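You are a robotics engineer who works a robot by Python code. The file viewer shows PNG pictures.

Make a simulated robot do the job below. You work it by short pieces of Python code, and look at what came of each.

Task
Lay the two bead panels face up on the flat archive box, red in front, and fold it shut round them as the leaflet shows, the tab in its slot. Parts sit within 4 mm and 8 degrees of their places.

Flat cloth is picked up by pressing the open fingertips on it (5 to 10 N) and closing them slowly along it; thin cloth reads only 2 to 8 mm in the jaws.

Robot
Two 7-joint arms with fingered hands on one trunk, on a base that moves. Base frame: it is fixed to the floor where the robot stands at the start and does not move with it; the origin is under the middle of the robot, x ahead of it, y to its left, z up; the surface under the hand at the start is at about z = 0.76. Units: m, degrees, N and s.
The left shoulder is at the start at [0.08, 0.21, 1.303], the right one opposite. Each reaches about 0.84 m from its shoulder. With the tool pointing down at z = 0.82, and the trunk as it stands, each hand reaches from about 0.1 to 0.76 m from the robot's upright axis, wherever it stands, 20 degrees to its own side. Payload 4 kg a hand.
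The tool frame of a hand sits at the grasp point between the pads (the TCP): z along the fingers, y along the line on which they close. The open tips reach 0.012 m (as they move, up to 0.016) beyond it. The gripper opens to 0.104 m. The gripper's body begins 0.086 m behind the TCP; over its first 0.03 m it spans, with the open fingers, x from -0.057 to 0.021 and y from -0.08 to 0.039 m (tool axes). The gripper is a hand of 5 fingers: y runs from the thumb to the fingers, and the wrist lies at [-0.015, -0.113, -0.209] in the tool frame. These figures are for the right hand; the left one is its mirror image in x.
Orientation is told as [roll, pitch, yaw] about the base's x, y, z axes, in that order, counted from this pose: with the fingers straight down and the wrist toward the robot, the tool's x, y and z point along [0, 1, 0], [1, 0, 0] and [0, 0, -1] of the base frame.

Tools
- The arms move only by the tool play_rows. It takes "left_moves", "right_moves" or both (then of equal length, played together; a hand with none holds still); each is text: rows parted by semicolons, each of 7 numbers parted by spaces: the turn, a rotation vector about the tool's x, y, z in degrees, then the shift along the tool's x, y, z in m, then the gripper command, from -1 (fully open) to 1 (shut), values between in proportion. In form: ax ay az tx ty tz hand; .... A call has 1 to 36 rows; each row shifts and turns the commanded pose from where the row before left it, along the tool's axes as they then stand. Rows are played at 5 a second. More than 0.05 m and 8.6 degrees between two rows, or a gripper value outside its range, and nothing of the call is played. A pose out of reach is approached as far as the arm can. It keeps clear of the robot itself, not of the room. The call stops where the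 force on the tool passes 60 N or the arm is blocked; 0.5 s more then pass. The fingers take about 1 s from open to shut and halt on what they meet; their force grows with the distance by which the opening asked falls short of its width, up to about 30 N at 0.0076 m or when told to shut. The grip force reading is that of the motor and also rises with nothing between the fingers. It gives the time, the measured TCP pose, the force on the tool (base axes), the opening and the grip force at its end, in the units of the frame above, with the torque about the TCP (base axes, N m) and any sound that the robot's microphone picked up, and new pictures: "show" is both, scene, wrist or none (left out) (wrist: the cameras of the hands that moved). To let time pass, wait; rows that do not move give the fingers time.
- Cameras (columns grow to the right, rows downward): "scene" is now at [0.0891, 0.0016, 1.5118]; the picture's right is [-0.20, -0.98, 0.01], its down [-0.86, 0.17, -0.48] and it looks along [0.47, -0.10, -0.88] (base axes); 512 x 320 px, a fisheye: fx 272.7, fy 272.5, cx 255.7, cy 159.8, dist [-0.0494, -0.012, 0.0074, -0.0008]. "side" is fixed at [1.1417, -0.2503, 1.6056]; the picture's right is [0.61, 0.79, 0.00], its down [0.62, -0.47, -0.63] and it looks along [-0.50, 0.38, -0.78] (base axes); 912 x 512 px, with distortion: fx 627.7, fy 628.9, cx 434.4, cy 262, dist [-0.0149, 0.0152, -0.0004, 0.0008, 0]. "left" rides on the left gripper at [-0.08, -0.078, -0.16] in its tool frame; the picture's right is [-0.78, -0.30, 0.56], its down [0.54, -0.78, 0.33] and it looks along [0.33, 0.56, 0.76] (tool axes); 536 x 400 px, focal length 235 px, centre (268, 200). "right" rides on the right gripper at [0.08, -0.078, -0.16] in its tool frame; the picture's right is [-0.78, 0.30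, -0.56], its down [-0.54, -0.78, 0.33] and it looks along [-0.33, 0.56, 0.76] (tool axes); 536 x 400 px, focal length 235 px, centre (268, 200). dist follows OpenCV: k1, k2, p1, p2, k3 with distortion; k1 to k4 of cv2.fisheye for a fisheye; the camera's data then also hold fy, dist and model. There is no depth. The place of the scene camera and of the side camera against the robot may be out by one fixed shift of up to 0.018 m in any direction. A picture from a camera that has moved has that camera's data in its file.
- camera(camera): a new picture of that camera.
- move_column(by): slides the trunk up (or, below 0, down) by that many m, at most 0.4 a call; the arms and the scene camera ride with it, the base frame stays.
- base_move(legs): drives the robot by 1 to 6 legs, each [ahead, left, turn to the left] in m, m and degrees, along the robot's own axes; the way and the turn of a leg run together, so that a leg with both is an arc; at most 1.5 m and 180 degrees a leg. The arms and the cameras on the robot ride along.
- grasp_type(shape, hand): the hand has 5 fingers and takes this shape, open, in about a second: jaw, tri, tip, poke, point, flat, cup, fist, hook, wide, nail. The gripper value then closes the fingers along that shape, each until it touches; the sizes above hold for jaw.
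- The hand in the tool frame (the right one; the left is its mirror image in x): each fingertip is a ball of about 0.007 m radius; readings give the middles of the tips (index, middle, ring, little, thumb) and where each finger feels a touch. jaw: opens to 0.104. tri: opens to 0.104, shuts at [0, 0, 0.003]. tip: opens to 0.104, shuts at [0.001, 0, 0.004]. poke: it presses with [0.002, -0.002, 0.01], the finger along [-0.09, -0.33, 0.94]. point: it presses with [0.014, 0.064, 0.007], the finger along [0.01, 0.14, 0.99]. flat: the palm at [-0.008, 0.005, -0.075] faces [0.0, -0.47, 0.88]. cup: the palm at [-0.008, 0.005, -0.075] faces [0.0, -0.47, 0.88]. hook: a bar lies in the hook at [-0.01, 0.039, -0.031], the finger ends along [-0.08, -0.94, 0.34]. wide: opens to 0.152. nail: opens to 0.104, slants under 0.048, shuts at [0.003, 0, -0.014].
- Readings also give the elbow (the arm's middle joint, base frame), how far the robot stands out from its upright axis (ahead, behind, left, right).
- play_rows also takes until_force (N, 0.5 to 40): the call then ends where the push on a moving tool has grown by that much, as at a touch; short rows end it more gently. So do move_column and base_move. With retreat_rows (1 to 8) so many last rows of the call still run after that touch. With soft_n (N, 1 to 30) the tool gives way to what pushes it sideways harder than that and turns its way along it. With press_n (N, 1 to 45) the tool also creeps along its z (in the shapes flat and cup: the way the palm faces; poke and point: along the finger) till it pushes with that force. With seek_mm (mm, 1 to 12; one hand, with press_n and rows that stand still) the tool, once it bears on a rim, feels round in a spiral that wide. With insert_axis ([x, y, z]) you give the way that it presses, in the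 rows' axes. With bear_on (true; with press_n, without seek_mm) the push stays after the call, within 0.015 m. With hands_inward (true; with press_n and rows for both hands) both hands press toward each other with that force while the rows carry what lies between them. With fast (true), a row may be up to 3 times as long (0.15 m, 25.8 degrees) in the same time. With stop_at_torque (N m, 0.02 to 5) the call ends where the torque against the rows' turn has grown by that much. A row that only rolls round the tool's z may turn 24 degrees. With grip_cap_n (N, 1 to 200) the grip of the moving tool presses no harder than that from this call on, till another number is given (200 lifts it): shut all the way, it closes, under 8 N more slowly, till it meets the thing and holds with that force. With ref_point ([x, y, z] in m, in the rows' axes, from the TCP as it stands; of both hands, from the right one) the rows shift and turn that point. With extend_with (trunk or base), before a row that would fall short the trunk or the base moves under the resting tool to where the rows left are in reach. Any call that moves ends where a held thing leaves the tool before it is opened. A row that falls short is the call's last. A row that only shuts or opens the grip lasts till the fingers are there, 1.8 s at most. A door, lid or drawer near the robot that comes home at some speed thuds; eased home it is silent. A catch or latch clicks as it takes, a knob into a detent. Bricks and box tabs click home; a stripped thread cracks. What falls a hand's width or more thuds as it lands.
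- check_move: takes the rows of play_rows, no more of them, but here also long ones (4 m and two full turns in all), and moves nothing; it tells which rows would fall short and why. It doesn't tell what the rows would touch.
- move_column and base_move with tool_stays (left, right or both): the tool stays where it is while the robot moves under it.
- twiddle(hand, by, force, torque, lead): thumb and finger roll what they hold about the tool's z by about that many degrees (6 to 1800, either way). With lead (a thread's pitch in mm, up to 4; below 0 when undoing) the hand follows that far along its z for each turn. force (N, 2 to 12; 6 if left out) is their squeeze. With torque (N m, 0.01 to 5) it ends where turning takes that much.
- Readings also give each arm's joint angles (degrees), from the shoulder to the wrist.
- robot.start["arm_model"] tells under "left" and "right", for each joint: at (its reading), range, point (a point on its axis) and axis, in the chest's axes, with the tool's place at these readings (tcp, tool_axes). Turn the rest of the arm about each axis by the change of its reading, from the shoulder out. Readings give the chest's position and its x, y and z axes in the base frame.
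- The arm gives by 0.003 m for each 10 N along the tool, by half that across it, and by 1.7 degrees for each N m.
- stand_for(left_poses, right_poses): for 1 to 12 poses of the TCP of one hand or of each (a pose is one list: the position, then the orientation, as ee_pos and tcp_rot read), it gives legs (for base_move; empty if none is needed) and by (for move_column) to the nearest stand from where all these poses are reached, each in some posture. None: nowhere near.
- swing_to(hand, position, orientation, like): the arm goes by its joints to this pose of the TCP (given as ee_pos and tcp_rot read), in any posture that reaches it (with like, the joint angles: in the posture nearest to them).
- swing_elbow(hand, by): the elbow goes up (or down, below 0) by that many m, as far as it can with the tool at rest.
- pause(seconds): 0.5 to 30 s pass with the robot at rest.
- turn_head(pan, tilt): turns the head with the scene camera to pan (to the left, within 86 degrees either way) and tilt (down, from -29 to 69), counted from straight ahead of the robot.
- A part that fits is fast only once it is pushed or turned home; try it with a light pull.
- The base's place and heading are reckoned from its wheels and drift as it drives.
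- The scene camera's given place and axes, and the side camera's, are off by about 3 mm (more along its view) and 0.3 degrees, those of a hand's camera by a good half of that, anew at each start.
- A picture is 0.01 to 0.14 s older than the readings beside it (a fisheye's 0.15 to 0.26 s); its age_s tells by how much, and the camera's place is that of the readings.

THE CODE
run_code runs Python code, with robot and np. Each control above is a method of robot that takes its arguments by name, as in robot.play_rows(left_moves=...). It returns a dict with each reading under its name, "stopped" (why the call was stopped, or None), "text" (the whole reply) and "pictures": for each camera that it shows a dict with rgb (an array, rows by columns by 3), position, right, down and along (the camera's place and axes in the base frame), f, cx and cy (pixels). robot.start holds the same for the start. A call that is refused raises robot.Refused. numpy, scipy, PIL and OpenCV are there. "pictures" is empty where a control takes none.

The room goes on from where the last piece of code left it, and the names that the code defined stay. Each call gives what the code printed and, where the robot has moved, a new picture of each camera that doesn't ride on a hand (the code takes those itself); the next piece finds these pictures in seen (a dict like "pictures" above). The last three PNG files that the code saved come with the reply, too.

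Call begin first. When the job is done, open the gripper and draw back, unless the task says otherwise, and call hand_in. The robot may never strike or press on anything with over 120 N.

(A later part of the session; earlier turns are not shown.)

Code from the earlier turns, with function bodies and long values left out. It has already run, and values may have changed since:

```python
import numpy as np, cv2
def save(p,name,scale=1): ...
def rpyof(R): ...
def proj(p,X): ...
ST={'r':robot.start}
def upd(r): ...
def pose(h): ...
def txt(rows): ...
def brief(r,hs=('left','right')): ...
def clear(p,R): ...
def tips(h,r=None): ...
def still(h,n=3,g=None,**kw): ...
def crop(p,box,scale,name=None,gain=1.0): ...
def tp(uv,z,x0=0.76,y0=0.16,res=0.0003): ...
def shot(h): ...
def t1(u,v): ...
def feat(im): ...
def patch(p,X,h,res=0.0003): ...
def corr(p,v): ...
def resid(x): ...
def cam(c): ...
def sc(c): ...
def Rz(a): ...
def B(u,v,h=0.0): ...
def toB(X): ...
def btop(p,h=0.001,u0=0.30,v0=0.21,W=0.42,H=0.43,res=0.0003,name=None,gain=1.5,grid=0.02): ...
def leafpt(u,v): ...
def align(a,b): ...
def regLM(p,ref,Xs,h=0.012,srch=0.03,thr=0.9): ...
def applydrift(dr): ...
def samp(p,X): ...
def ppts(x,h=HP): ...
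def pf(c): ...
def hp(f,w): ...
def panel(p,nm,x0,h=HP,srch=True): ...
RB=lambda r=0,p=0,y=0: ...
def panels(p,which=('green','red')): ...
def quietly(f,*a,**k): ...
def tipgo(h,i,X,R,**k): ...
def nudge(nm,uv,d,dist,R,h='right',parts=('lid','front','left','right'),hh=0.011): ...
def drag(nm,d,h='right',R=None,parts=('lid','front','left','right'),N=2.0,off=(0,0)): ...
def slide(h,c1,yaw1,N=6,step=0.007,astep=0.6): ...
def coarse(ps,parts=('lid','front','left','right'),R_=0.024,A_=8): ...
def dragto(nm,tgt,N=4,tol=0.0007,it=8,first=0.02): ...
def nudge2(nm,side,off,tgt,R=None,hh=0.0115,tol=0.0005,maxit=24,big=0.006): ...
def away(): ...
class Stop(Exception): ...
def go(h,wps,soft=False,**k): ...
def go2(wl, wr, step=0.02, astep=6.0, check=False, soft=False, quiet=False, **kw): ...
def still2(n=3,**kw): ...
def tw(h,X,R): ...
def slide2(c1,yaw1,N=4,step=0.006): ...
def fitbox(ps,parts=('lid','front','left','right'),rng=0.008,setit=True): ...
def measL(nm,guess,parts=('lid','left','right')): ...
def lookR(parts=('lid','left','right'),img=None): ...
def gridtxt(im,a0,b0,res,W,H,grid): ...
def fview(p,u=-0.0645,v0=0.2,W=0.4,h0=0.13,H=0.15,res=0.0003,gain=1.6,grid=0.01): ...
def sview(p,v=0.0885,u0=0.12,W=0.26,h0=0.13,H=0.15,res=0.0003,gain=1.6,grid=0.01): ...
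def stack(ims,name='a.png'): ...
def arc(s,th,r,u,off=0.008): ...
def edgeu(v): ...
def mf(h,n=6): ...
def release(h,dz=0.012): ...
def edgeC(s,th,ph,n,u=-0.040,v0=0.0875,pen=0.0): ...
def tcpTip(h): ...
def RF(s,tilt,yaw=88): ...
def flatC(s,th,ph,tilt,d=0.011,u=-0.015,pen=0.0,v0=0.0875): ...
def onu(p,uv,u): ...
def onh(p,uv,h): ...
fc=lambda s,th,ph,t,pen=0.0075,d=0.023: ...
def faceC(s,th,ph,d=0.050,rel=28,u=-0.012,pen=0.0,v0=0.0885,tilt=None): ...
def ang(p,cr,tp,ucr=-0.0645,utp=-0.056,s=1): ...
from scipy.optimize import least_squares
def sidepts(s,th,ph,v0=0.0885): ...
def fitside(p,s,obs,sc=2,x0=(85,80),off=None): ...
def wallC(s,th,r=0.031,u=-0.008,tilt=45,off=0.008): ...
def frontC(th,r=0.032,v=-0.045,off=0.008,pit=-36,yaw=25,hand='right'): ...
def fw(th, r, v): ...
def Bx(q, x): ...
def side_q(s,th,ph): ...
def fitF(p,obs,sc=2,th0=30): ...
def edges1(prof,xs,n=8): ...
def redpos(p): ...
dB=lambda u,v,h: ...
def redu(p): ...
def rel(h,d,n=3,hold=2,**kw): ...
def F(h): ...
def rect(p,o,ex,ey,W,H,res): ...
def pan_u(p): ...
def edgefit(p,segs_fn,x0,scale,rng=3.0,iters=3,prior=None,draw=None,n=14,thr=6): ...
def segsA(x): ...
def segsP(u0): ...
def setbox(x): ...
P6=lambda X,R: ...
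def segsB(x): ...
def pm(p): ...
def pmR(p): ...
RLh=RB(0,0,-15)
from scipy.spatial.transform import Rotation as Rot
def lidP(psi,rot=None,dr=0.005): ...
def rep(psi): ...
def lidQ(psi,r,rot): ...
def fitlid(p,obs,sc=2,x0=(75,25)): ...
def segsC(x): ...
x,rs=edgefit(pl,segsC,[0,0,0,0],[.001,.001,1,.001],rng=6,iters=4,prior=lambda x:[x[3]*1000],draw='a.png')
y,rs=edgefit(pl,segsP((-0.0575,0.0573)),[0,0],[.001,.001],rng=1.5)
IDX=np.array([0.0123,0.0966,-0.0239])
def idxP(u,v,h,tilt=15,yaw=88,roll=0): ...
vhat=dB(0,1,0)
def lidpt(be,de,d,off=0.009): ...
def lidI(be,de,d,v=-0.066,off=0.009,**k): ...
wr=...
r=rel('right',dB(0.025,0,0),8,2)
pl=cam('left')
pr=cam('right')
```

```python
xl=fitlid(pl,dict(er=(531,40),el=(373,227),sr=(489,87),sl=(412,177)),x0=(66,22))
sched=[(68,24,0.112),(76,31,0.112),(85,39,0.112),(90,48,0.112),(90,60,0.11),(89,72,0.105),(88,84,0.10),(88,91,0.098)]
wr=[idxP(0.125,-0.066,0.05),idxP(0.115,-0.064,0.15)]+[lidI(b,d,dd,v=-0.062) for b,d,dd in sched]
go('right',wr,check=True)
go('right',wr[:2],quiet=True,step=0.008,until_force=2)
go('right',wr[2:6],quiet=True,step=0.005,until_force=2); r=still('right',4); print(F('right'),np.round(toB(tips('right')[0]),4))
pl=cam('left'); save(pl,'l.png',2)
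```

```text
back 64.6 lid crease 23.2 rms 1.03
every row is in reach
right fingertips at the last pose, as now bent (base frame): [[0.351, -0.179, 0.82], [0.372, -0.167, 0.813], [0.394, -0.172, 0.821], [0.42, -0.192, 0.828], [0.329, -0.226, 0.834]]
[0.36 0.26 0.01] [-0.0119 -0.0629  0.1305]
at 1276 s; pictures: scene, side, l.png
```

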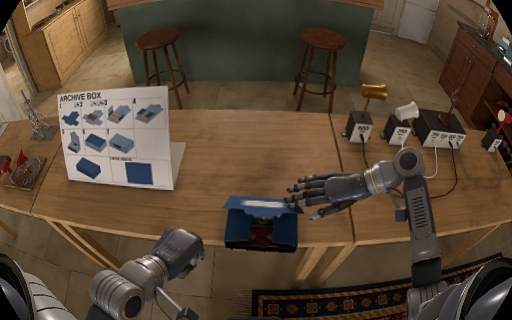

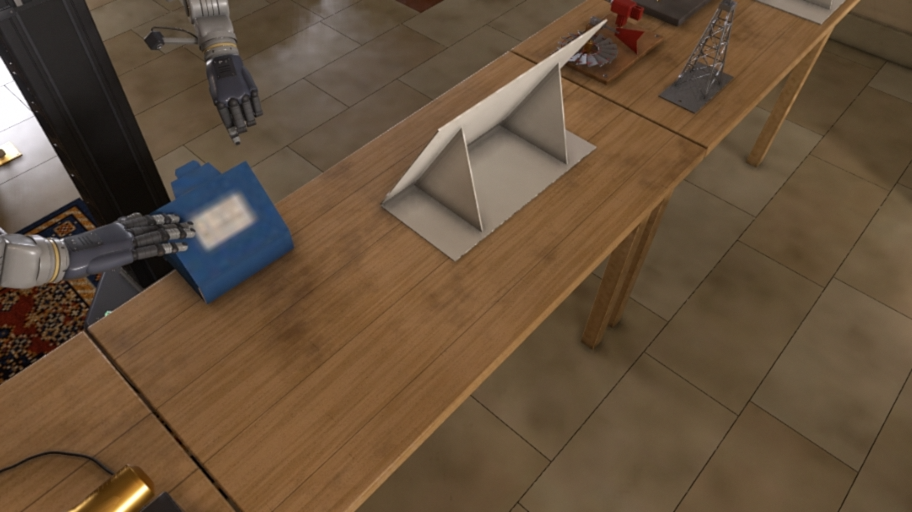

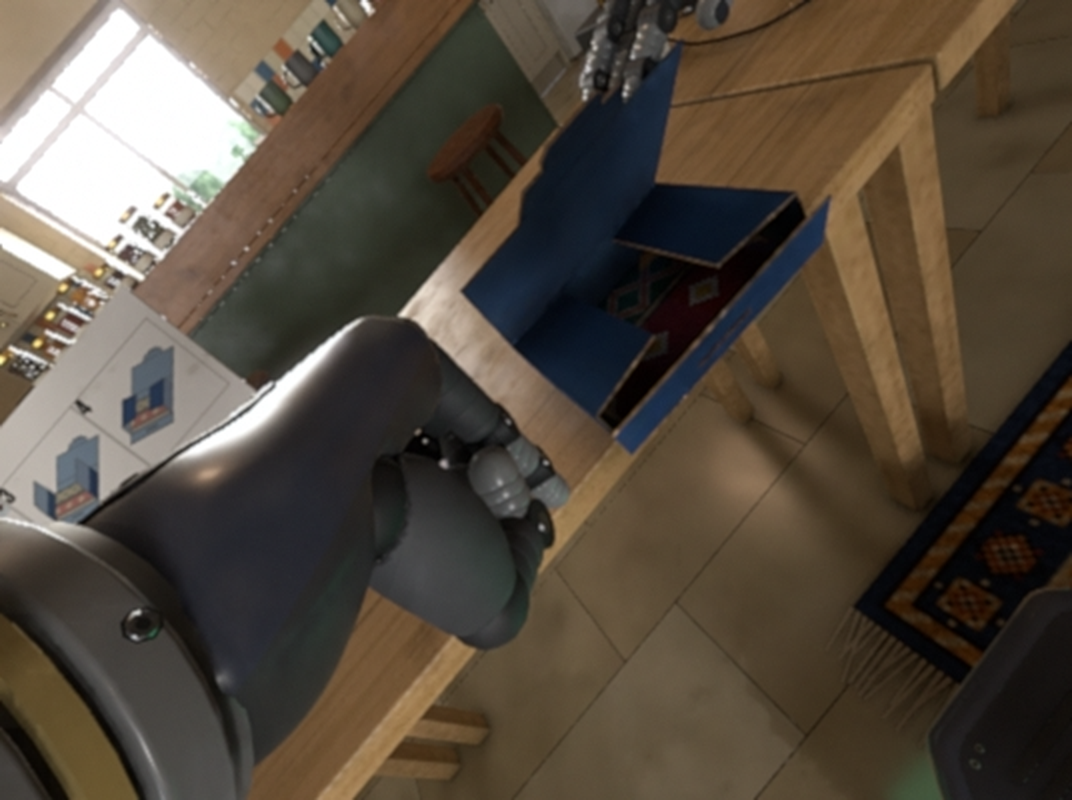

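```python
go('right',[lidI(90,60,0.11,v=-0.062),lidI(89,72,0.105,v=-0.06),lidI(88,82,0.10,v=-0.055)],quiet=True,step=0.005,until_force=2); r=still('right',4); print(F('right'),[np.round(toB(t),3) for t in tips('right')],r.get('right_touch'))
pl=cam('left'); save(pl,'l.png',2); pr=cam('right'); save(pr,'r.png',2)
```

```text
[ 0.2  -0.07  0.59] [array([-0.03 , -0.054,  0.074]), array([-0.008, -0.046,  0.07 ]), array([ 0.013, -0.056,  0.072]), array([ 0.035, -0.079,  0.08 ]), array([-0.06 , -0.098,  0.086])] [[0.0133, 0.0957, -0.0203], None, None, None, None]
at 1281 s; pictures: scene, side, l.png, r.png
```

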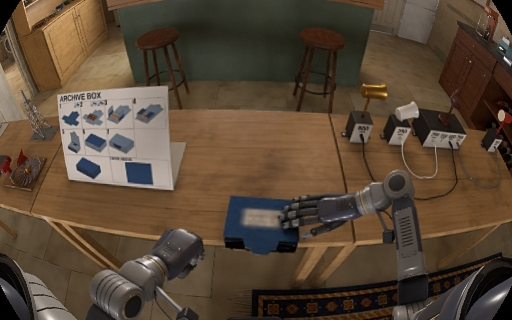

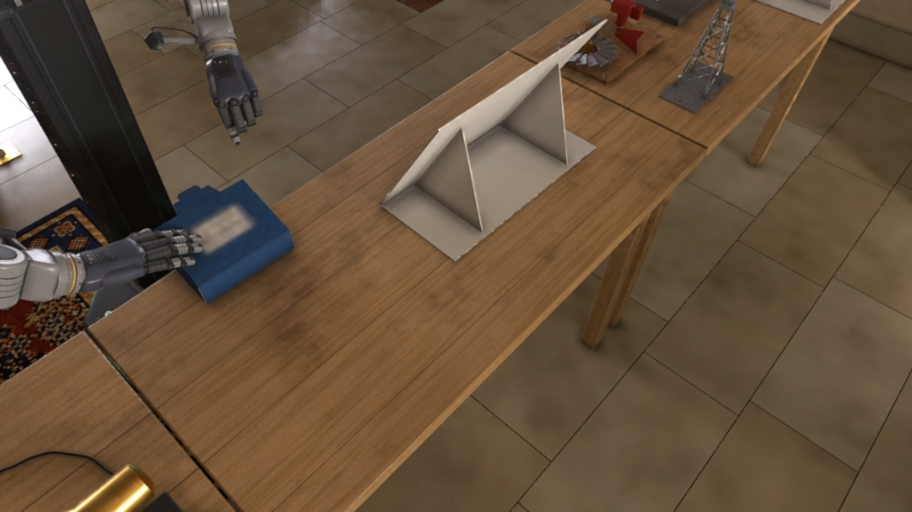

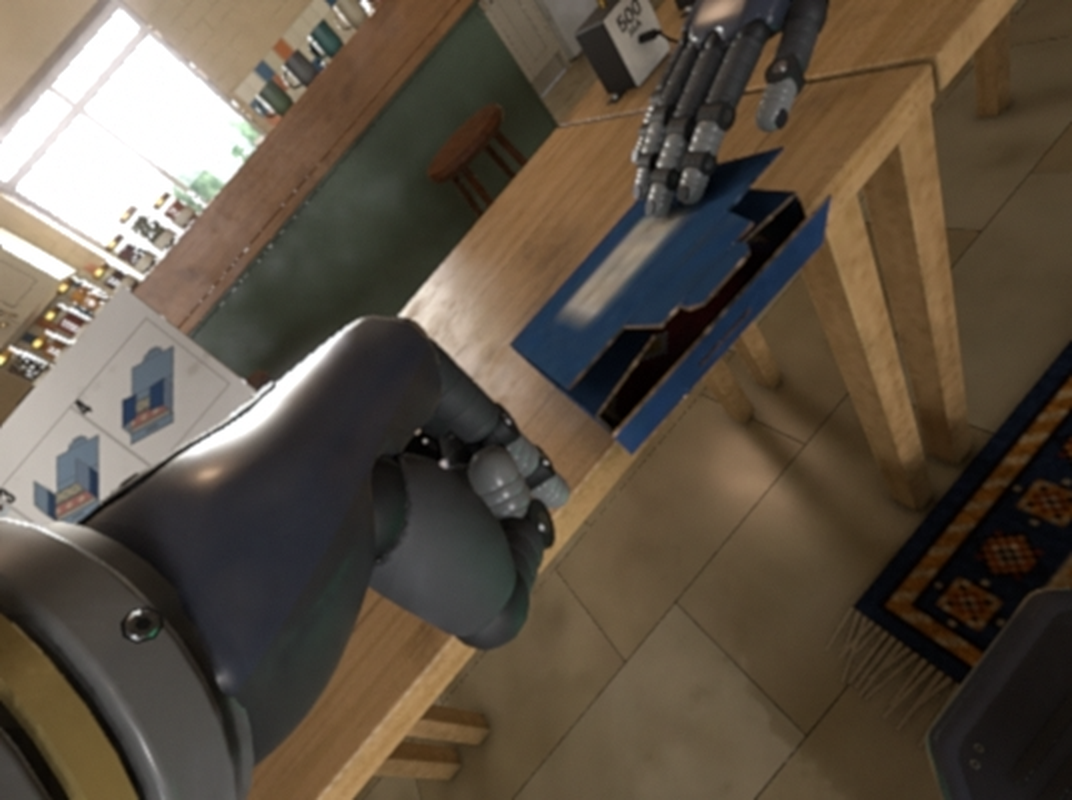

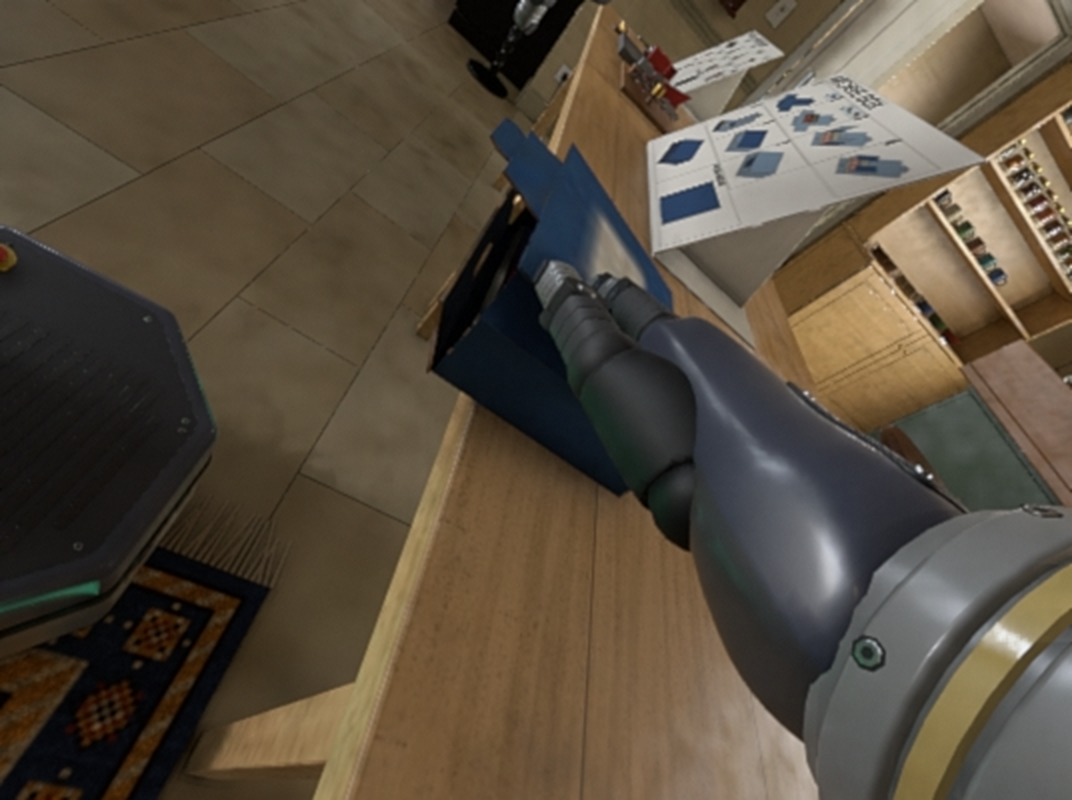

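```python
RA=RF(-1,25,88)
go('right',[tw('right',B(0.0,-0.03,0.064),RF(-1,20,88)),tw('right',B(0.004,-0.008,0.060),RA)],quiet=True,step=0.004,astep=2,until_force=2.5)
r=go('right',[tw('right',B(0.004,-0.008,0.046),RA)],quiet=True,step=0.0015,until_force=3.5); r=still('right',4)
print(F('right'),[np.round(toB(t),4) for t in tips('right')[:3]],r.get('right_touch'))
pl=cam('left'); save(pl,'l.png',2); pr=cam('right'); save(pr,'r.png',2)
stack([sview(pr,v=-0.0885,u0=-0.13,W=0.22,h0=0.08,H=0.09,res=0.0002,gain=2.2)],'a.png') if False else None
print(toB(np.array(pr['position'])),toB(np.array(pl['position'])))
```

```text
[-0.13  0.34  2.43] [array([-0.02  , -0.0184,  0.0562]), array([ 0.004 , -0.0074,  0.0523]), array([ 0.0243, -0.0202,  0.0559])] [None, [-0.011, 0.1073, -0.0149], None, None, None]
[-0.0953 -0.197   0.1843] [-0.2679  0.1075  0.2377]
at 1287 s; pictures: scene, side, l.png, r.png
```

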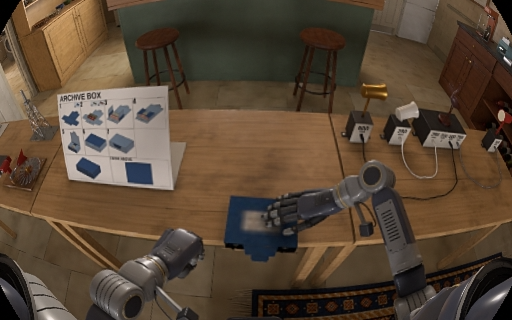

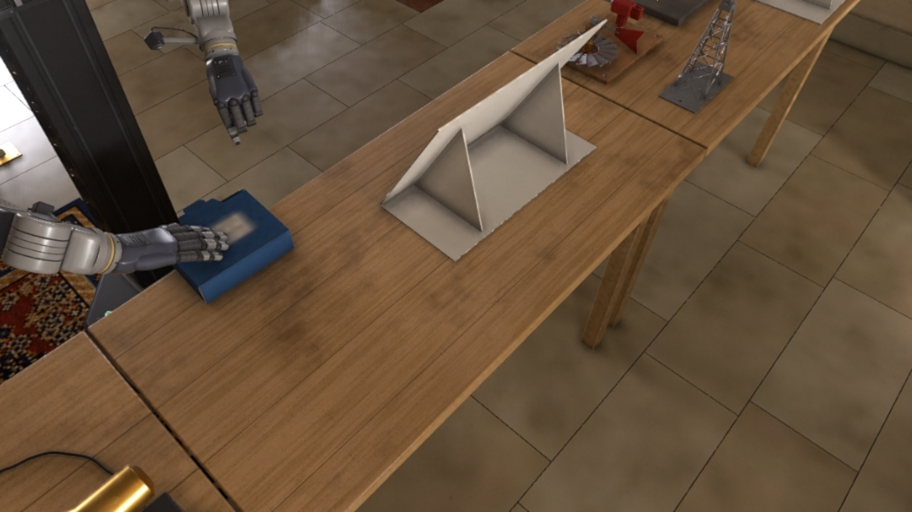

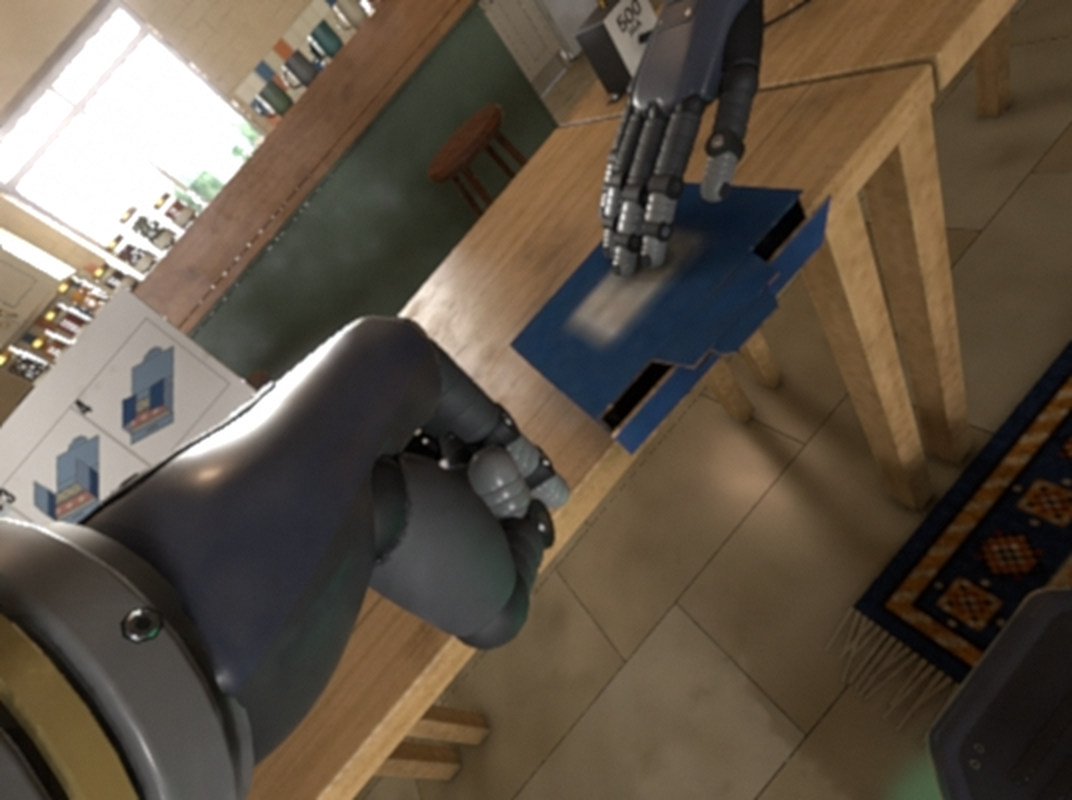

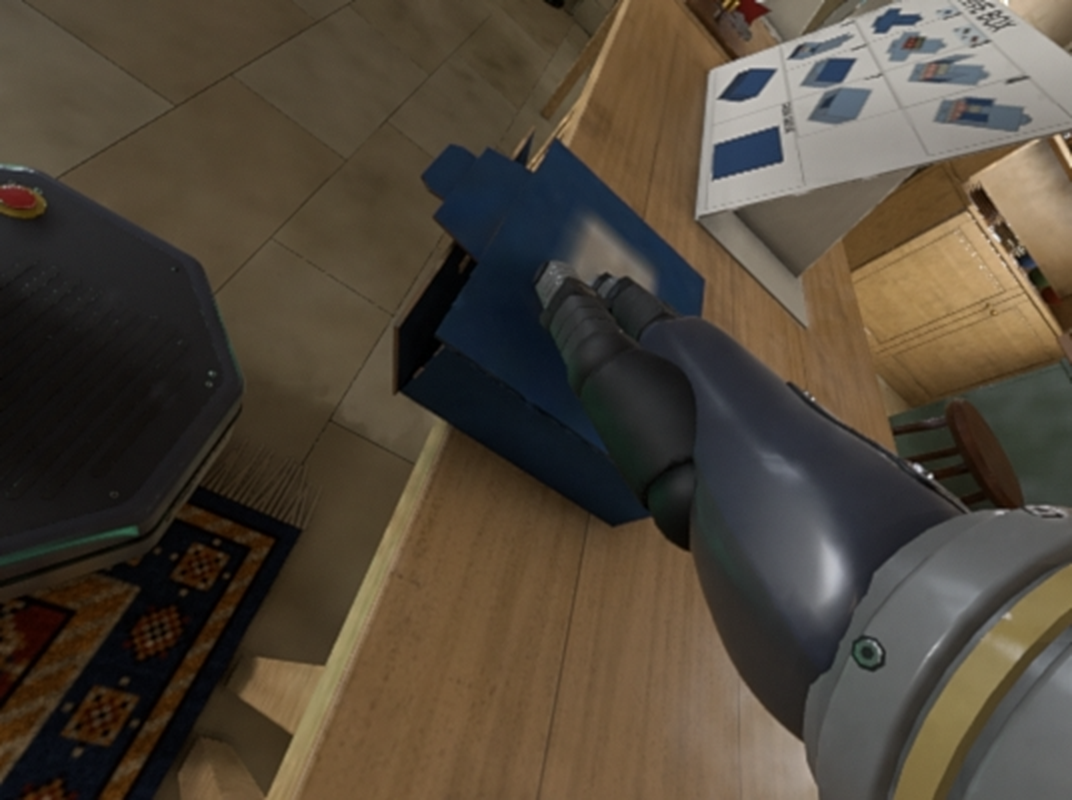

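```python
def chain(be,la,a,t):
    b=np.radians(be); c=np.array([0.066+0.047*np.cos(b),0.0006+0.047*np.sin(b)])
    l=np.radians(la); e=c+0.134*np.array([np.cos(l),np.sin(l)])
    l2=np.radians(la+a); f=e+0.0262*np.array([np.cos(l2),np.sin(l2)])
    l3=np.radians(la+a+t); d3=np.array([np.cos(l3),np.sin(l3)])
    return c,e,f,f+0.0075*d3,f+0.0142*d3
def mpts(thf,be,la,a,t):
    c,e,f,g,k=chain(be,la,a,t); P=lambda q,v:np.array([q[0],v,q[1]]); M={}
    for s,n in ((1,'l'),(-1,'r')):
        M.update({'bf'+n:np.array([-0.066,s*0.0905,0.0003]),'wt'+n:fw(thf,0.044,s*0.0905),'br'+n:np.array([0.066,s*0.089,0.0003]),'lr'+n:P(c,s*0.0878),'lf'+n:P(e,s*0.0878),
          'ta'+n:P(e,s*0.0415),'tb'+n:P(f,s*0.034),'ga'+n:P(f,s*0.021),'gb'+n:P(g,s*0.021),'gc'+n:P(k,s*0.016),'sa'+n:fw(thf,0.0165,s*0.023),'sb'+n:fw(thf,0.0235,s*0.023)})
    return M
def fitall(views,x0=(67,88,181,0,0),free=(1,1,1,1,1),box=True,sc=2,show=True):
    x0=np.array(x0,float); nv=len(views)
    def res(x):
        M=mpts(*x[4:9]); r=[]
        for i,(p,obs) in enumerate(views):
            o=x[9+3*i:12+3*i]
            r+=[np.array(proj(p,Bx(M[k],x[:4])+o)).ravel()[:2]-np.array(v)/sc for k,v in obs.items()]
        r.append(x[9:]*400); r.append([x[3]*2000]); r.append((x[4:9]-x0)*np.where(np.array(free)>0,0.002,10))
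        if not box: r.append(x[:3]*[3000,3000,5])
        return np.concatenate(r)
    q=least_squares(res,np.concatenate([np.zeros(4),x0,np.zeros(3*nv)]),x_scale=[.001,.001,1,.001]+[1]*5+[.001]*(3*nv),loss='soft_l1'); x=q.x
    if show: print('box',np.round(x[:3]*[1000,1000,1],1),'front %.1f back %.1f lid %.1f tab %.1f tongue %.1f'%tuple(x[4:9]),'cam off',np.round(x[9:]*1000,1),'rms %.2f'%np.sqrt(np.mean(q.fun**2)))
    return x
def overlay(p,x,i,name,box=None,sc=2,gain=1.5):
    from PIL import Image,ImageDraw
    M=mpts(*x[4:9]); o=x[9+3*i:12+3*i]; U={k:np.array(proj(p,Bx(v,x[:4])+o)).ravel()[:2] for k,v in M.items()}
    if box is None: box=(0,0,536,400)
    im=Image.fromarray(np.clip(p['rgb']*gain,0,255).astype(np.uint8)).crop(box).resize(((box[2]-box[0])*sc,(box[3]-box[1])*sc),Image.BICUBIC); d=ImageDraw.Draw(im)
    for k,a in U.items():
        a=(a-np.array(box[:2]))*sc; d.ellipse([a[0]-1.5,a[1]-1.5,a[0]+1.5,a[1]+1.5],fill=(255,255,0))
    im.save(name)
oR=dict(bfr=(400,391),wtr=(397,329),wtl=(534,130),lfr=(436,336),lfl=(556,139),lrl=(704,279),brr=(613,527),tar=(476,262),tal=(535,172),tbr=(433,216),tbl=(489,148),gbr=(428,191),gcr=(422,178),gcl=(449,145))
oL=dict(lrl=(513,344),lfl=(597,418),lfr=(802,191),bfl=(632,452),wtl=(618,436),wtr=(830,197),bfr=(824,243),tal=(655,361),tbl=(693,366),tar=(753,252))
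xa=fitall([(pr,oR),(pl,oL)])
overlay(pr,xa,0,'r.png',(180,50,380,280),4); overlay(pl,xa,1,'l.png',(240,80,440,240),5)
```

```text
box [-0.9 -2.8 -3. ] front 66.9 back 93.1 lid 180.2 tab 3.4 tongue 6.0 cam off [ 0.7  1.7 -1.8 -0.7 -1.7 -2.3] rms 0.77
at 1287 s; pictures: r.png, l.png
```

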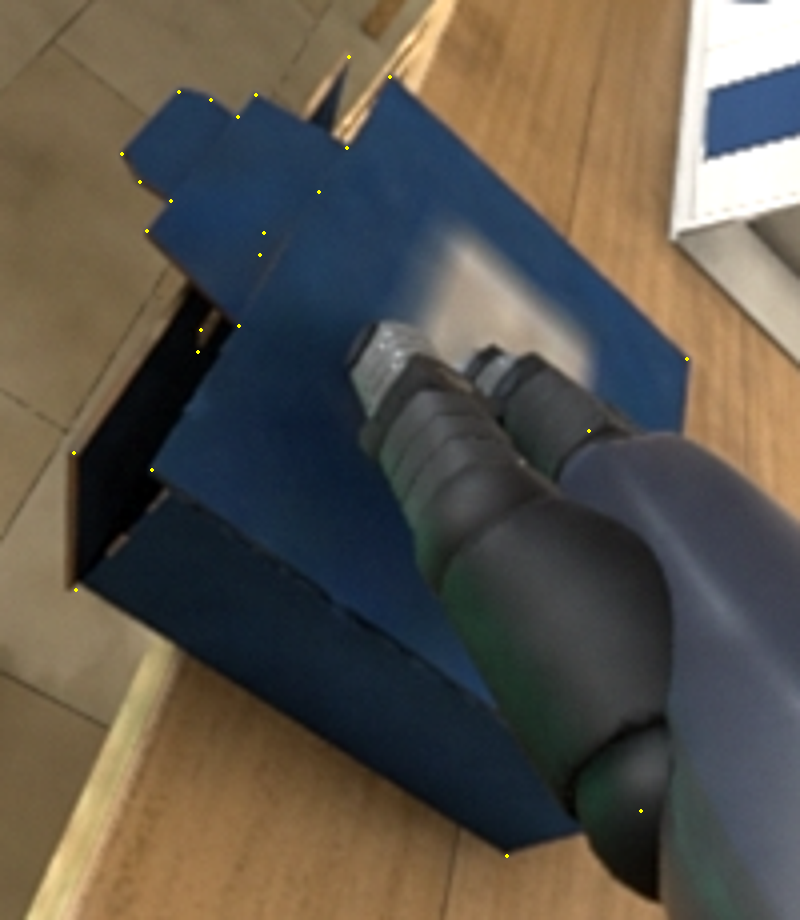

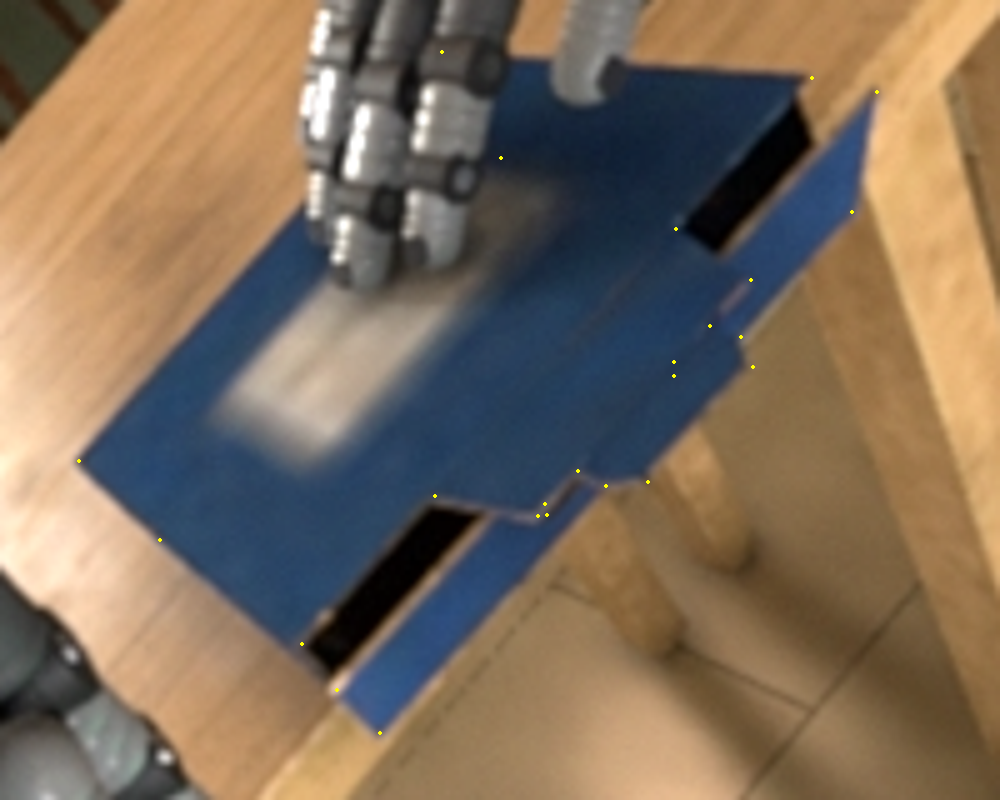

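```python
setbox(xa); vhat=dB(0,1,0); uhat=dB(1,0,0)
X,R=pose('right')
try:
    r=still('right',10,press_n=6,bear_on=True,insert_axis=[float(a) for a in R.T@np.array([0,0,-1.0])])
except robot.Refused as e:
    print('refused',e); r=still('right',10,press_n=6,bear_on=True)
print(F('right'),[np.round(toB(t),4) for t in tips('right')[:3]],r.get('right_touch'),r.get('right_still pressing with'))
def RS(psi=-55,up=6,roll=0):
    p=np.radians(psi); z=uhat*np.cos(p)+vhat*np.sin(p); x=np.array([0,0,-1.0]); y=np.cross(z,x)
    R=np.stack([x,y,z],1)
    R=Rot.from_rotvec(-y*np.radians(up)).as_matrix()@R
    return R@Rot.from_rotvec([0,0,np.radians(roll)]).as_matrix()
RBf=RS(); print(np.round(RBf,2), rpyof(RBf))
for psi in (-55,-45):
  for roll in (0,30,-30):
    Rq=RS(psi,6,roll)
    print(psi,roll,end=' ')
    t=txt if False else None
    go('left',[tw('left',B(-0.14,0.08,0.10),Rq),tw('left',B(-0.105,0.008,0.06),Rq),tw('left',B(-0.088,0.008,0.027),Rq)],check=True)
```

```text
{'c': array([ 0.3686, -0.1147]), 'yaw': np.float64(6.903303513110005)}
[-0.04  0.15  4.95] [array([-0.0181, -0.0147,  0.0551]), array([ 0.0053, -0.0024,  0.0514]), array([ 0.0263, -0.0141,  0.0546])] [None, [-0.011, 0.1065, -0.0151], None, None, None] 6
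[[ 0.07  0.74  0.66]
 [-0.08  0.67 -0.74]
 [-0.99 -0.    0.1 ]] [-96.       0.      41.9033]
-55 0 every row is in reach
left fingertips at the last pose, as now bent (base frame): [[0.28, -0.117, 0.79], [0.245, -0.083, 0.773], [0.238, -0.081, 0.757], [0.233, -0.078, 0.743], [0.249, -0.086, 0.789]]
-55 30 every row is in reach
left fingertips at the last pose, as now bent (base frame): [[0.28, -0.117, 0.79], [0.249, -0.08, 0.773], [0.249, -0.071, 0.757], [0.248, -0.064, 0.744], [0.247, -0.088, 0.787]]
-55 -30 every row is in reach
left fingertips at the last pose, as now bent (base frame): [[0.281, -0.116, 0.79], [0.241, -0.087, 0.777], [0.228, -0.089, 0.763], [0.218, -0.09, 0.752], [0.25, -0.084, 0.79]]
-45 0 every row is in reach
left fingertips at the last pose, as now bent (base frame): [[0.28, -0.117, 0.79], [0.24, -0.09, 0.773], [0.233, -0.089, 0.757], [0.227, -0.087, 0.743], [0.244, -0.092, 0.789]]
-45 30 every row is in reach
left fingertips at the last pose, as now bent (base frame): [[0.28, -0.118, 0.79], [0.243, -0.086, 0.773], [0.241, -0.078, 0.757], [0.24, -0.07, 0.744], [0.243, -0.094, 0.787]]
-45 -30 every row is in reach
left fingertips at the last pose, as now bent (base frame): [[0.281, -0.116, 0.79], [0.236, -0.094, 0.776], [0.225, -0.098, 0.763], [0.215, -0.101, 0.752], [0.245, -0.09, 0.79]]
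at 1290 s; pictures: scene, side
```

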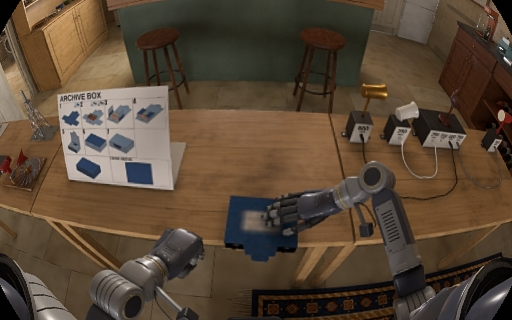

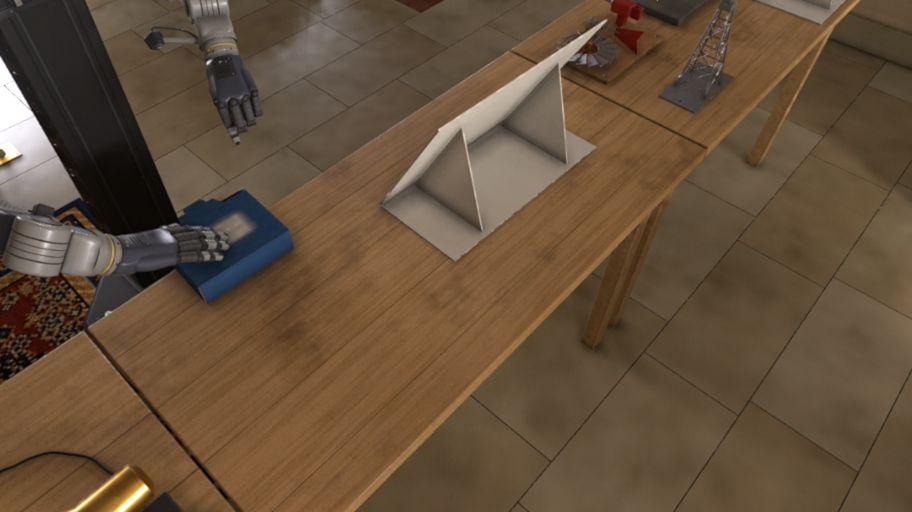

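```python
RBf=RS(-42,8,-12); fd=RBf@np.array([0.09,-0.33,0.94]); print('finger dir',np.round([fd@uhat,fd@vhat,fd[2]],2))
wl=[tw('left',B(-0.15,0.10,0.11),RS(-30,-25,-45)),tw('left',B(-0.14,0.05,0.09),RBf),tw('left',B(-0.108,0.006,0.07),RBf)]
go('left',wl+[tw('left',B(-0.088,0.006,0.027),RBf)],check=True)
go('left',wl,quiet=True,step=0.012,astep=5)
r=still('left',3); print(r['left_joint angles'],r['left_elbow'],np.round(toB(tips('left')[0]),4),r['right_mean force'])
pl=cam('left'); save(pl,'l.png',2); pr=cam('right'); save(pr,'r.png',2)
```

```text
finger dir [ 0.47 -0.88  0.11]
left hand would fall short: row 23, 24, 25, 26, 27, 28, 29, 30, 31, 32 (row 23: the arm would meet the robot's body; short by 0.004 m and 3.0 degrees; another posture of the arm reaches the last pose; with extend_with the robot looks for a place from which the rows are in reach)
left fingertips at the last pose, as now bent (base frame): [[0.281, -0.119, 0.79], [0.238, -0.097, 0.773], [0.229, -0.098, 0.757], [0.222, -0.099, 0.743], [0.243, -0.096, 0.788]]
!! ['left hand out of reach, approached as far as the arm can: row 1 (row 1: joint 2, 7 at its end (1 is at the shoulder); short by 0.005 m and 4.0 degrees)']
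Traceback (most recent call last):
  File "code163", line 4, in <module>
    go('left',wl,quiet=True,step=0.012,astep=5)
    ~~^^^^^^^^^^^^^^^^^^^^^^^^^^^^^^^^^^^^^^^^^
  File "code53", line 13, in go
    if not soft: raise Stop('reach')
                 ^^^^^^^^^^^^^^^^^^^
Stop: reach
at 1300 s; pictures: scene, side
```

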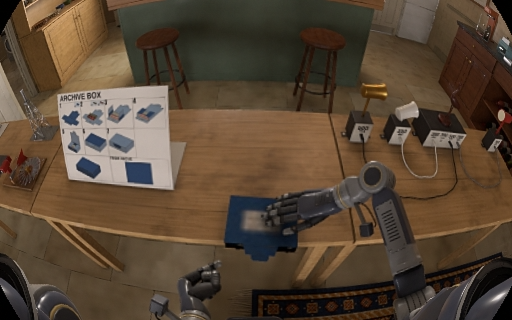

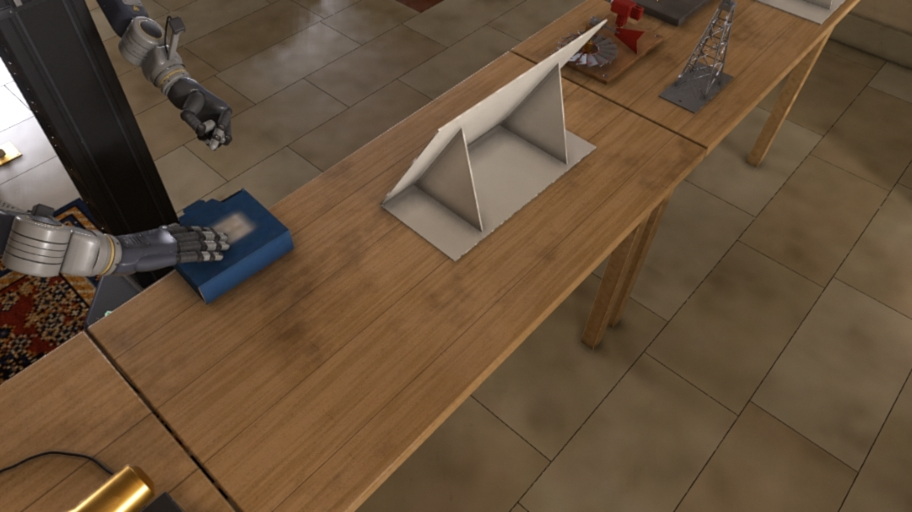

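```python
print(ST['r']['left_joint angles'],ST['r']['left_elbow'],F('right'))
AM=robot.start['arm_model']
def FK(h,q,ch=None):
    m=AM[h]; Rc=np.eye(3); tc=np.zeros(3); pts=[]
    for i in range(7):
        a=np.array(m['axis'][i]); p=np.array(m['point'][i]); pts.append(Rc@p+tc)
        Ri=Rot.from_rotvec(a/np.linalg.norm(a)*np.radians(q[i]-m['at'][i])).as_matrix()
        tc=Rc@(p-Ri@p)+tc; Rc=Rc@Ri
    X=Rc@np.array(m['tcp'])+tc; R=Rc@np.array(m['tool_axes']).T
    cp,ca=ch if ch else (np.array(ST['r']['chest position']),np.array(ST['r']['chest axes']).T)
    return cp+ca@X,ca@R,[cp+ca@p for p in pts]
X,R,pts=FK('left',ST['r']['left_joint angles']); print(X,pose('left')[0],np.abs(R-pose('left')[1]).max())
def IKs(h,X,R,n=40,ch=None,seed=0):
    rg=np.array(AM[h]['range']); rs=np.random.RandomState(seed); out=[]
    mid=rg.mean(1); half=(rg[:,1]-rg[:,0])/2
    for k in range(n):
        def res(q):
            x,r,_=FK(h,q,ch); return np.concatenate([(x-X)*100,Rot.from_matrix(r@R.T).as_rotvec()*20,0.15*((q-mid)/half)**3])
        q=least_squares(res,mid+half*rs.uniform(-.8,.8,7),bounds=(rg[:,0],rg[:,1]),max_nfev=60)
        if np.abs(q.fun[:6]).max()<0.15 and not any(np.abs(q.x-o).max()<12 for o in out): out.append(q.x)
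    return [(round(float((half-np.abs(q-mid)).min())),np.round(q).tolist(),np.round(toB(FK(h,q,ch)[2][3]),2).tolist(),np.round(toB(FK(h,q,ch)[2][5]),2).tolist()) for q in out]
for Rq,nm in [(RBf,'-42,8,-12'),(RS(-55,8,-30),'-55,8,-30')]:
    print(nm)
    for s in IKs('left',*tw('left',B(-0.095,0.006,0.04),Rq),n=14): print('  ',s)
print(toB(np.array(ST['r']['chest position'])))
```

```text
[15.6, -66.7, -29.6, 123.9, -85.9, -11.1, 170.1] [-0.276, -0.0852, 1.0854] [-0.4 -0.8  7.5]
[ 0.221  -0.0582  0.8633] [ 0.211  -0.0499  0.866 ] 0.011599935517570714
-42,8,-12
   (41, [-32.0, -25.0, -22.0, 80.0, 53.0, 55.0, 55.0], [-0.49, 0.27, 0.16], [-0.33, 0.06, 0.02])
   (15, [52.0, -51.0, -22.0, 80.0, 123.0, -58.0, -61.0], [-0.5, 0.0, 0.26], [-0.33, 0.06, 0.02])
   (42, [-50.0, -23.0, -15.0, 80.0, -115.0, -62.0, -130.0], [-0.45, 0.3, 0.16], [-0.33, 0.06, 0.02])
-55,8,-30
   (34, [-44.0, -32.0, -5.0, 93.0, 49.0, 28.0, 74.0], [-0.5, 0.31, 0.18], [-0.31, 0.12, 0.05])
   (22, [30.0, -44.0, -20.0, 93.0, 109.0, -40.0, -22.0], [-0.55, 0.08, 0.23], [-0.31, 0.12, 0.05])
   (34, [-60.0, -32.0, 1.0, 93.0, -115.0, -35.0, -115.0], [-0.46, 0.35, 0.18], [-0.31, 0.12, 0.05])
[-0.4336  0.0007  0.4296]
at 1300 s; pictures: none, as the robot has not moved
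```

```python
X,R=pose('left')
wl0=[tw('left',B(-0.15,0.14,0.12),RS(-30,-25,-45)),(B(-0.15,0.24,0.15),RB(0,-20,-30))]
go('left',wl0,check=True)
go('left',wl0,quiet=True,soft=True)
print(ST['r']['left_joint angles'],toB(pose('left')[0]))
Xt,Rt=tw('left',B(-0.14,0.24,0.13),RBf)
S=IKs('left',Xt,Rt,n=14)
for s in S: print(s)
```

```text
every row is in reach
left fingertips at the last pose, as now bent (base frame): [[0.19, 0.103, 0.909], [0.174, 0.122, 0.954], [0.175, 0.139, 0.961], [0.176, 0.153, 0.967], [0.172, 0.107, 0.949]]
[-32.9, -54.0, 57.5, 136.6, 82.0, -52.7, -49.3] [-0.1524  0.2416  0.1524]
(26, [47.0, -40.0, 15.0, 106.0, 107.0, -74.0, -10.0], [-0.49, 0.04, 0.21], [-0.37, 0.3, 0.11])
(10, [-12.0, -56.0, 21.0, 106.0, -15.0, 42.0, 132.0], [-0.62, 0.23, 0.27], [-0.37, 0.3, 0.11])
(0, [-51.0, -66.0, 13.0, 106.0, -134.0, -52.0, -95.0], [-0.56, 0.4, 0.32], [-0.37, 0.3, 0.11])
at 1305 s; pictures: scene, side
```

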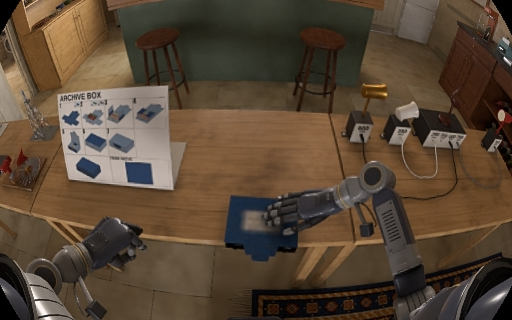

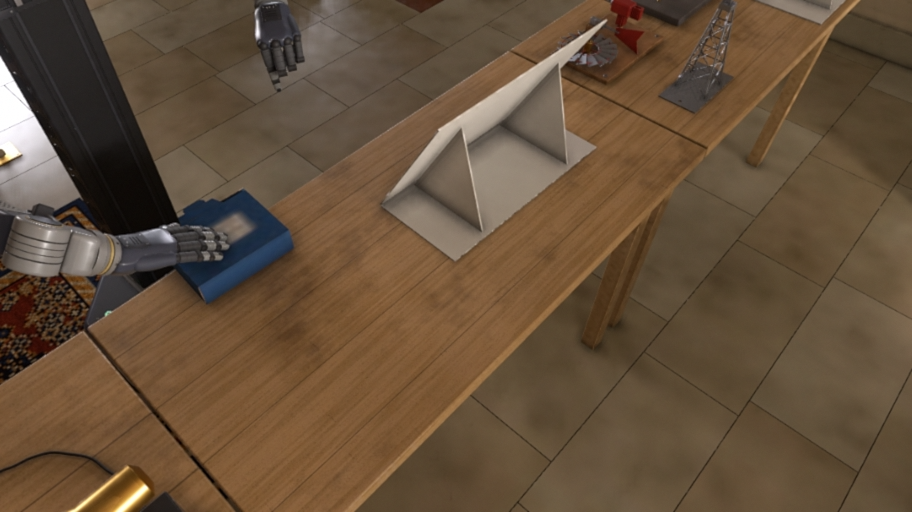

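```python
q0=np.array(ST['r']['left_joint angles'])
Xt,Rt=tw('left',B(-0.15,0.10,0.05),RBf)
S=IKs('left',Xt,Rt,n=16)
for s in S:
    print(s); q1=np.array(s[1])
    print('    ',[np.round(toB(FK('left',q0+(q1-q0)*t)[0]),2).tolist() for t in np.linspace(0,1,7)])
```

```text
(24, [-45.0, -42.0, -10.0, 89.0, 50.0, 60.0, 65.0], [-0.52, 0.35, 0.22], [-0.38, 0.16, 0.03])
     [[-0.14, 0.23, 0.15], [-0.1, 0.23, 0.12], [-0.08, 0.22, 0.09], [-0.07, 0.2, 0.06], [-0.08, 0.17, 0.04], [-0.1, 0.13, 0.03], [-0.15, 0.1, 0.05]]
(15, [51.0, -51.0, -1.0, 89.0, 114.0, -71.0, -43.0], [-0.5, 0.0, 0.26], [-0.38, 0.16, 0.03])
     [[-0.14, 0.23, 0.15], [-0.18, 0.23, 0.1], [-0.2, 0.22, 0.07], [-0.21, 0.19, 0.05], [-0.21, 0.15, 0.04], [-0.19, 0.13, 0.04], [-0.15, 0.11, 0.05]]
(25, [-59.0, -41.0, -9.0, 89.0, -118.0, -68.0, -121.0], [-0.48, 0.38, 0.21], [-0.38, 0.16, 0.03])
     [[-0.14, 0.23, 0.15], [-0.17, 0.29, 0.04], [-0.2, 0.36, -0.02], [-0.19, 0.39, -0.03], [-0.14, 0.37, -0.01], [-0.11, 0.26, 0.02], [-0.15, 0.1, 0.05]]
at 1305 s; pictures: none, as the robot has not moved
```

```python
X,R=pose('left')
go('left',[(X+dB(-0.035,0.0,-0.01),R)],quiet=True,soft=True)
q0=np.array(ST['r']['left_joint angles']); print(q0)
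Xt,Rt=tw('left',B(-0.185,0.10,0.05),RS(-50,8,-12))
S=IKs('left',Xt,Rt,n=16); s=[s for s in S if s[1][5]>0][0]; print(s); q1=np.array(s[1])
print([np.round(toB(FK('left',q0+(q1-q0)*t)[0]),2).tolist() for t in np.linspace(0,1,7)])
r=upd(robot.swing_to(hand='left',position=[float(a) for a in Xt],orientation=[float(a) for a in rpyof(Rt)],like=[float(a) for a in q1]))
print(r['stopped'],r['left_joint angles'],toB(pose('left')[0]),np.abs(pose('left')[1]-Rt).max(),r.get('right_still pressing with'))
wl=[tw('left',B(-0.14,0.05,0.07),RBf),tw('left',B(-0.108,0.006,0.068),RBf)]
go('left',wl+[tw('left',B(-0.105,0.006,0.03),RBf),tw('left',B(-0.088,0.006,0.027),RBf)],check=True)
```

```text
[-15.6 -54.4  50.5 137.1  86.8 -59.6 -63.2]
(19, [-51.0, -47.0, -9.0, 89.0, 44.0, 61.0, 71.0], [-0.52, 0.37, 0.24], [-0.41, 0.19, 0.03])
[[-0.18, 0.23, 0.14], [-0.14, 0.23, 0.1], [-0.11, 0.23, 0.06], [-0.1, 0.21, 0.03], [-0.1, 0.17, 0.02], [-0.13, 0.13, 0.03], [-0.19, 0.09, 0.05]]
None [-51.8, -45.5, -8.7, 88.7, 46.9, 60.4, 68.1] [-0.1858  0.1029  0.0476] 0.001812297213053704 6
every row is in reach
left fingertips at the last pose, as now bent (base frame): [[0.28, -0.12, 0.79], [0.237, -0.097, 0.772], [0.229, -0.099, 0.756], [0.222, -0.1, 0.743], [0.243, -0.096, 0.787]]
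at 1311 s; pictures: scene, side
```

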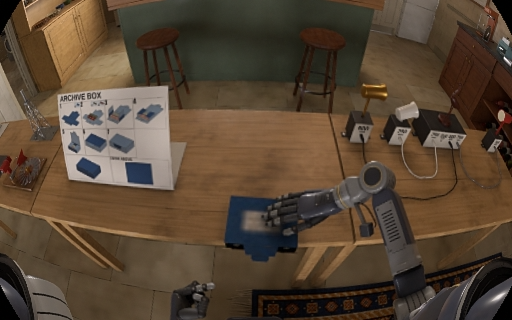

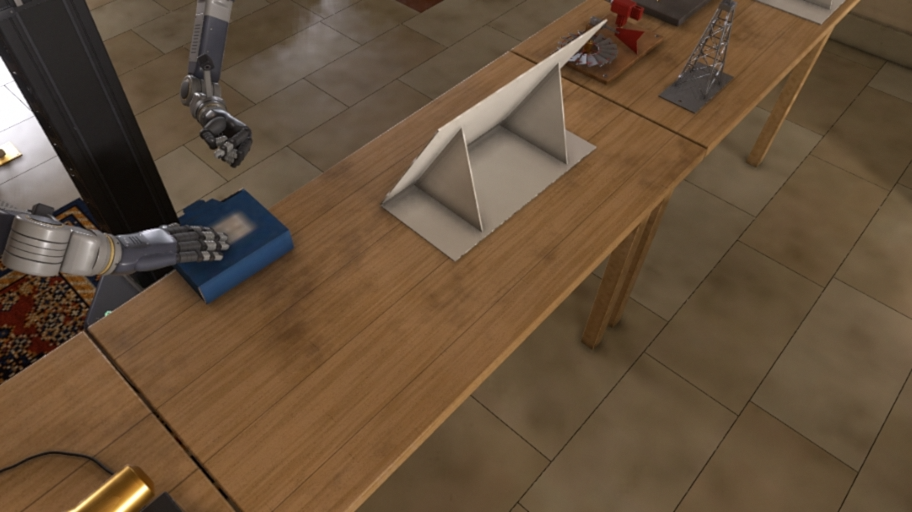

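```python
go('left',wl,quiet=True,step=0.01,astep=4,until_force=3)
r=still('left',4); print(r['left_joint angles'],np.round(toB(tips('left')[0]),4),r['right_mean force'],F('left'))
pl=cam('left'); save(pl,'l.png',2); pr=cam('right'); crop(pr,(150,20,330,230),5,'r.png',gain=1.6)
print(np.array(proj(pr,tips('left')[0])))
```

```text
[-33.5, -26.8, -23.9, 86.4, 57.4, 54.7, 47.5] [-0.1088  0.0054  0.0712] [-0.12, 0.32, 6.44] [-0.26  0.01 -0.38]
[[234.7828  53.0397]]
at 1317 s; pictures: scene, side, l.png, r.png
```

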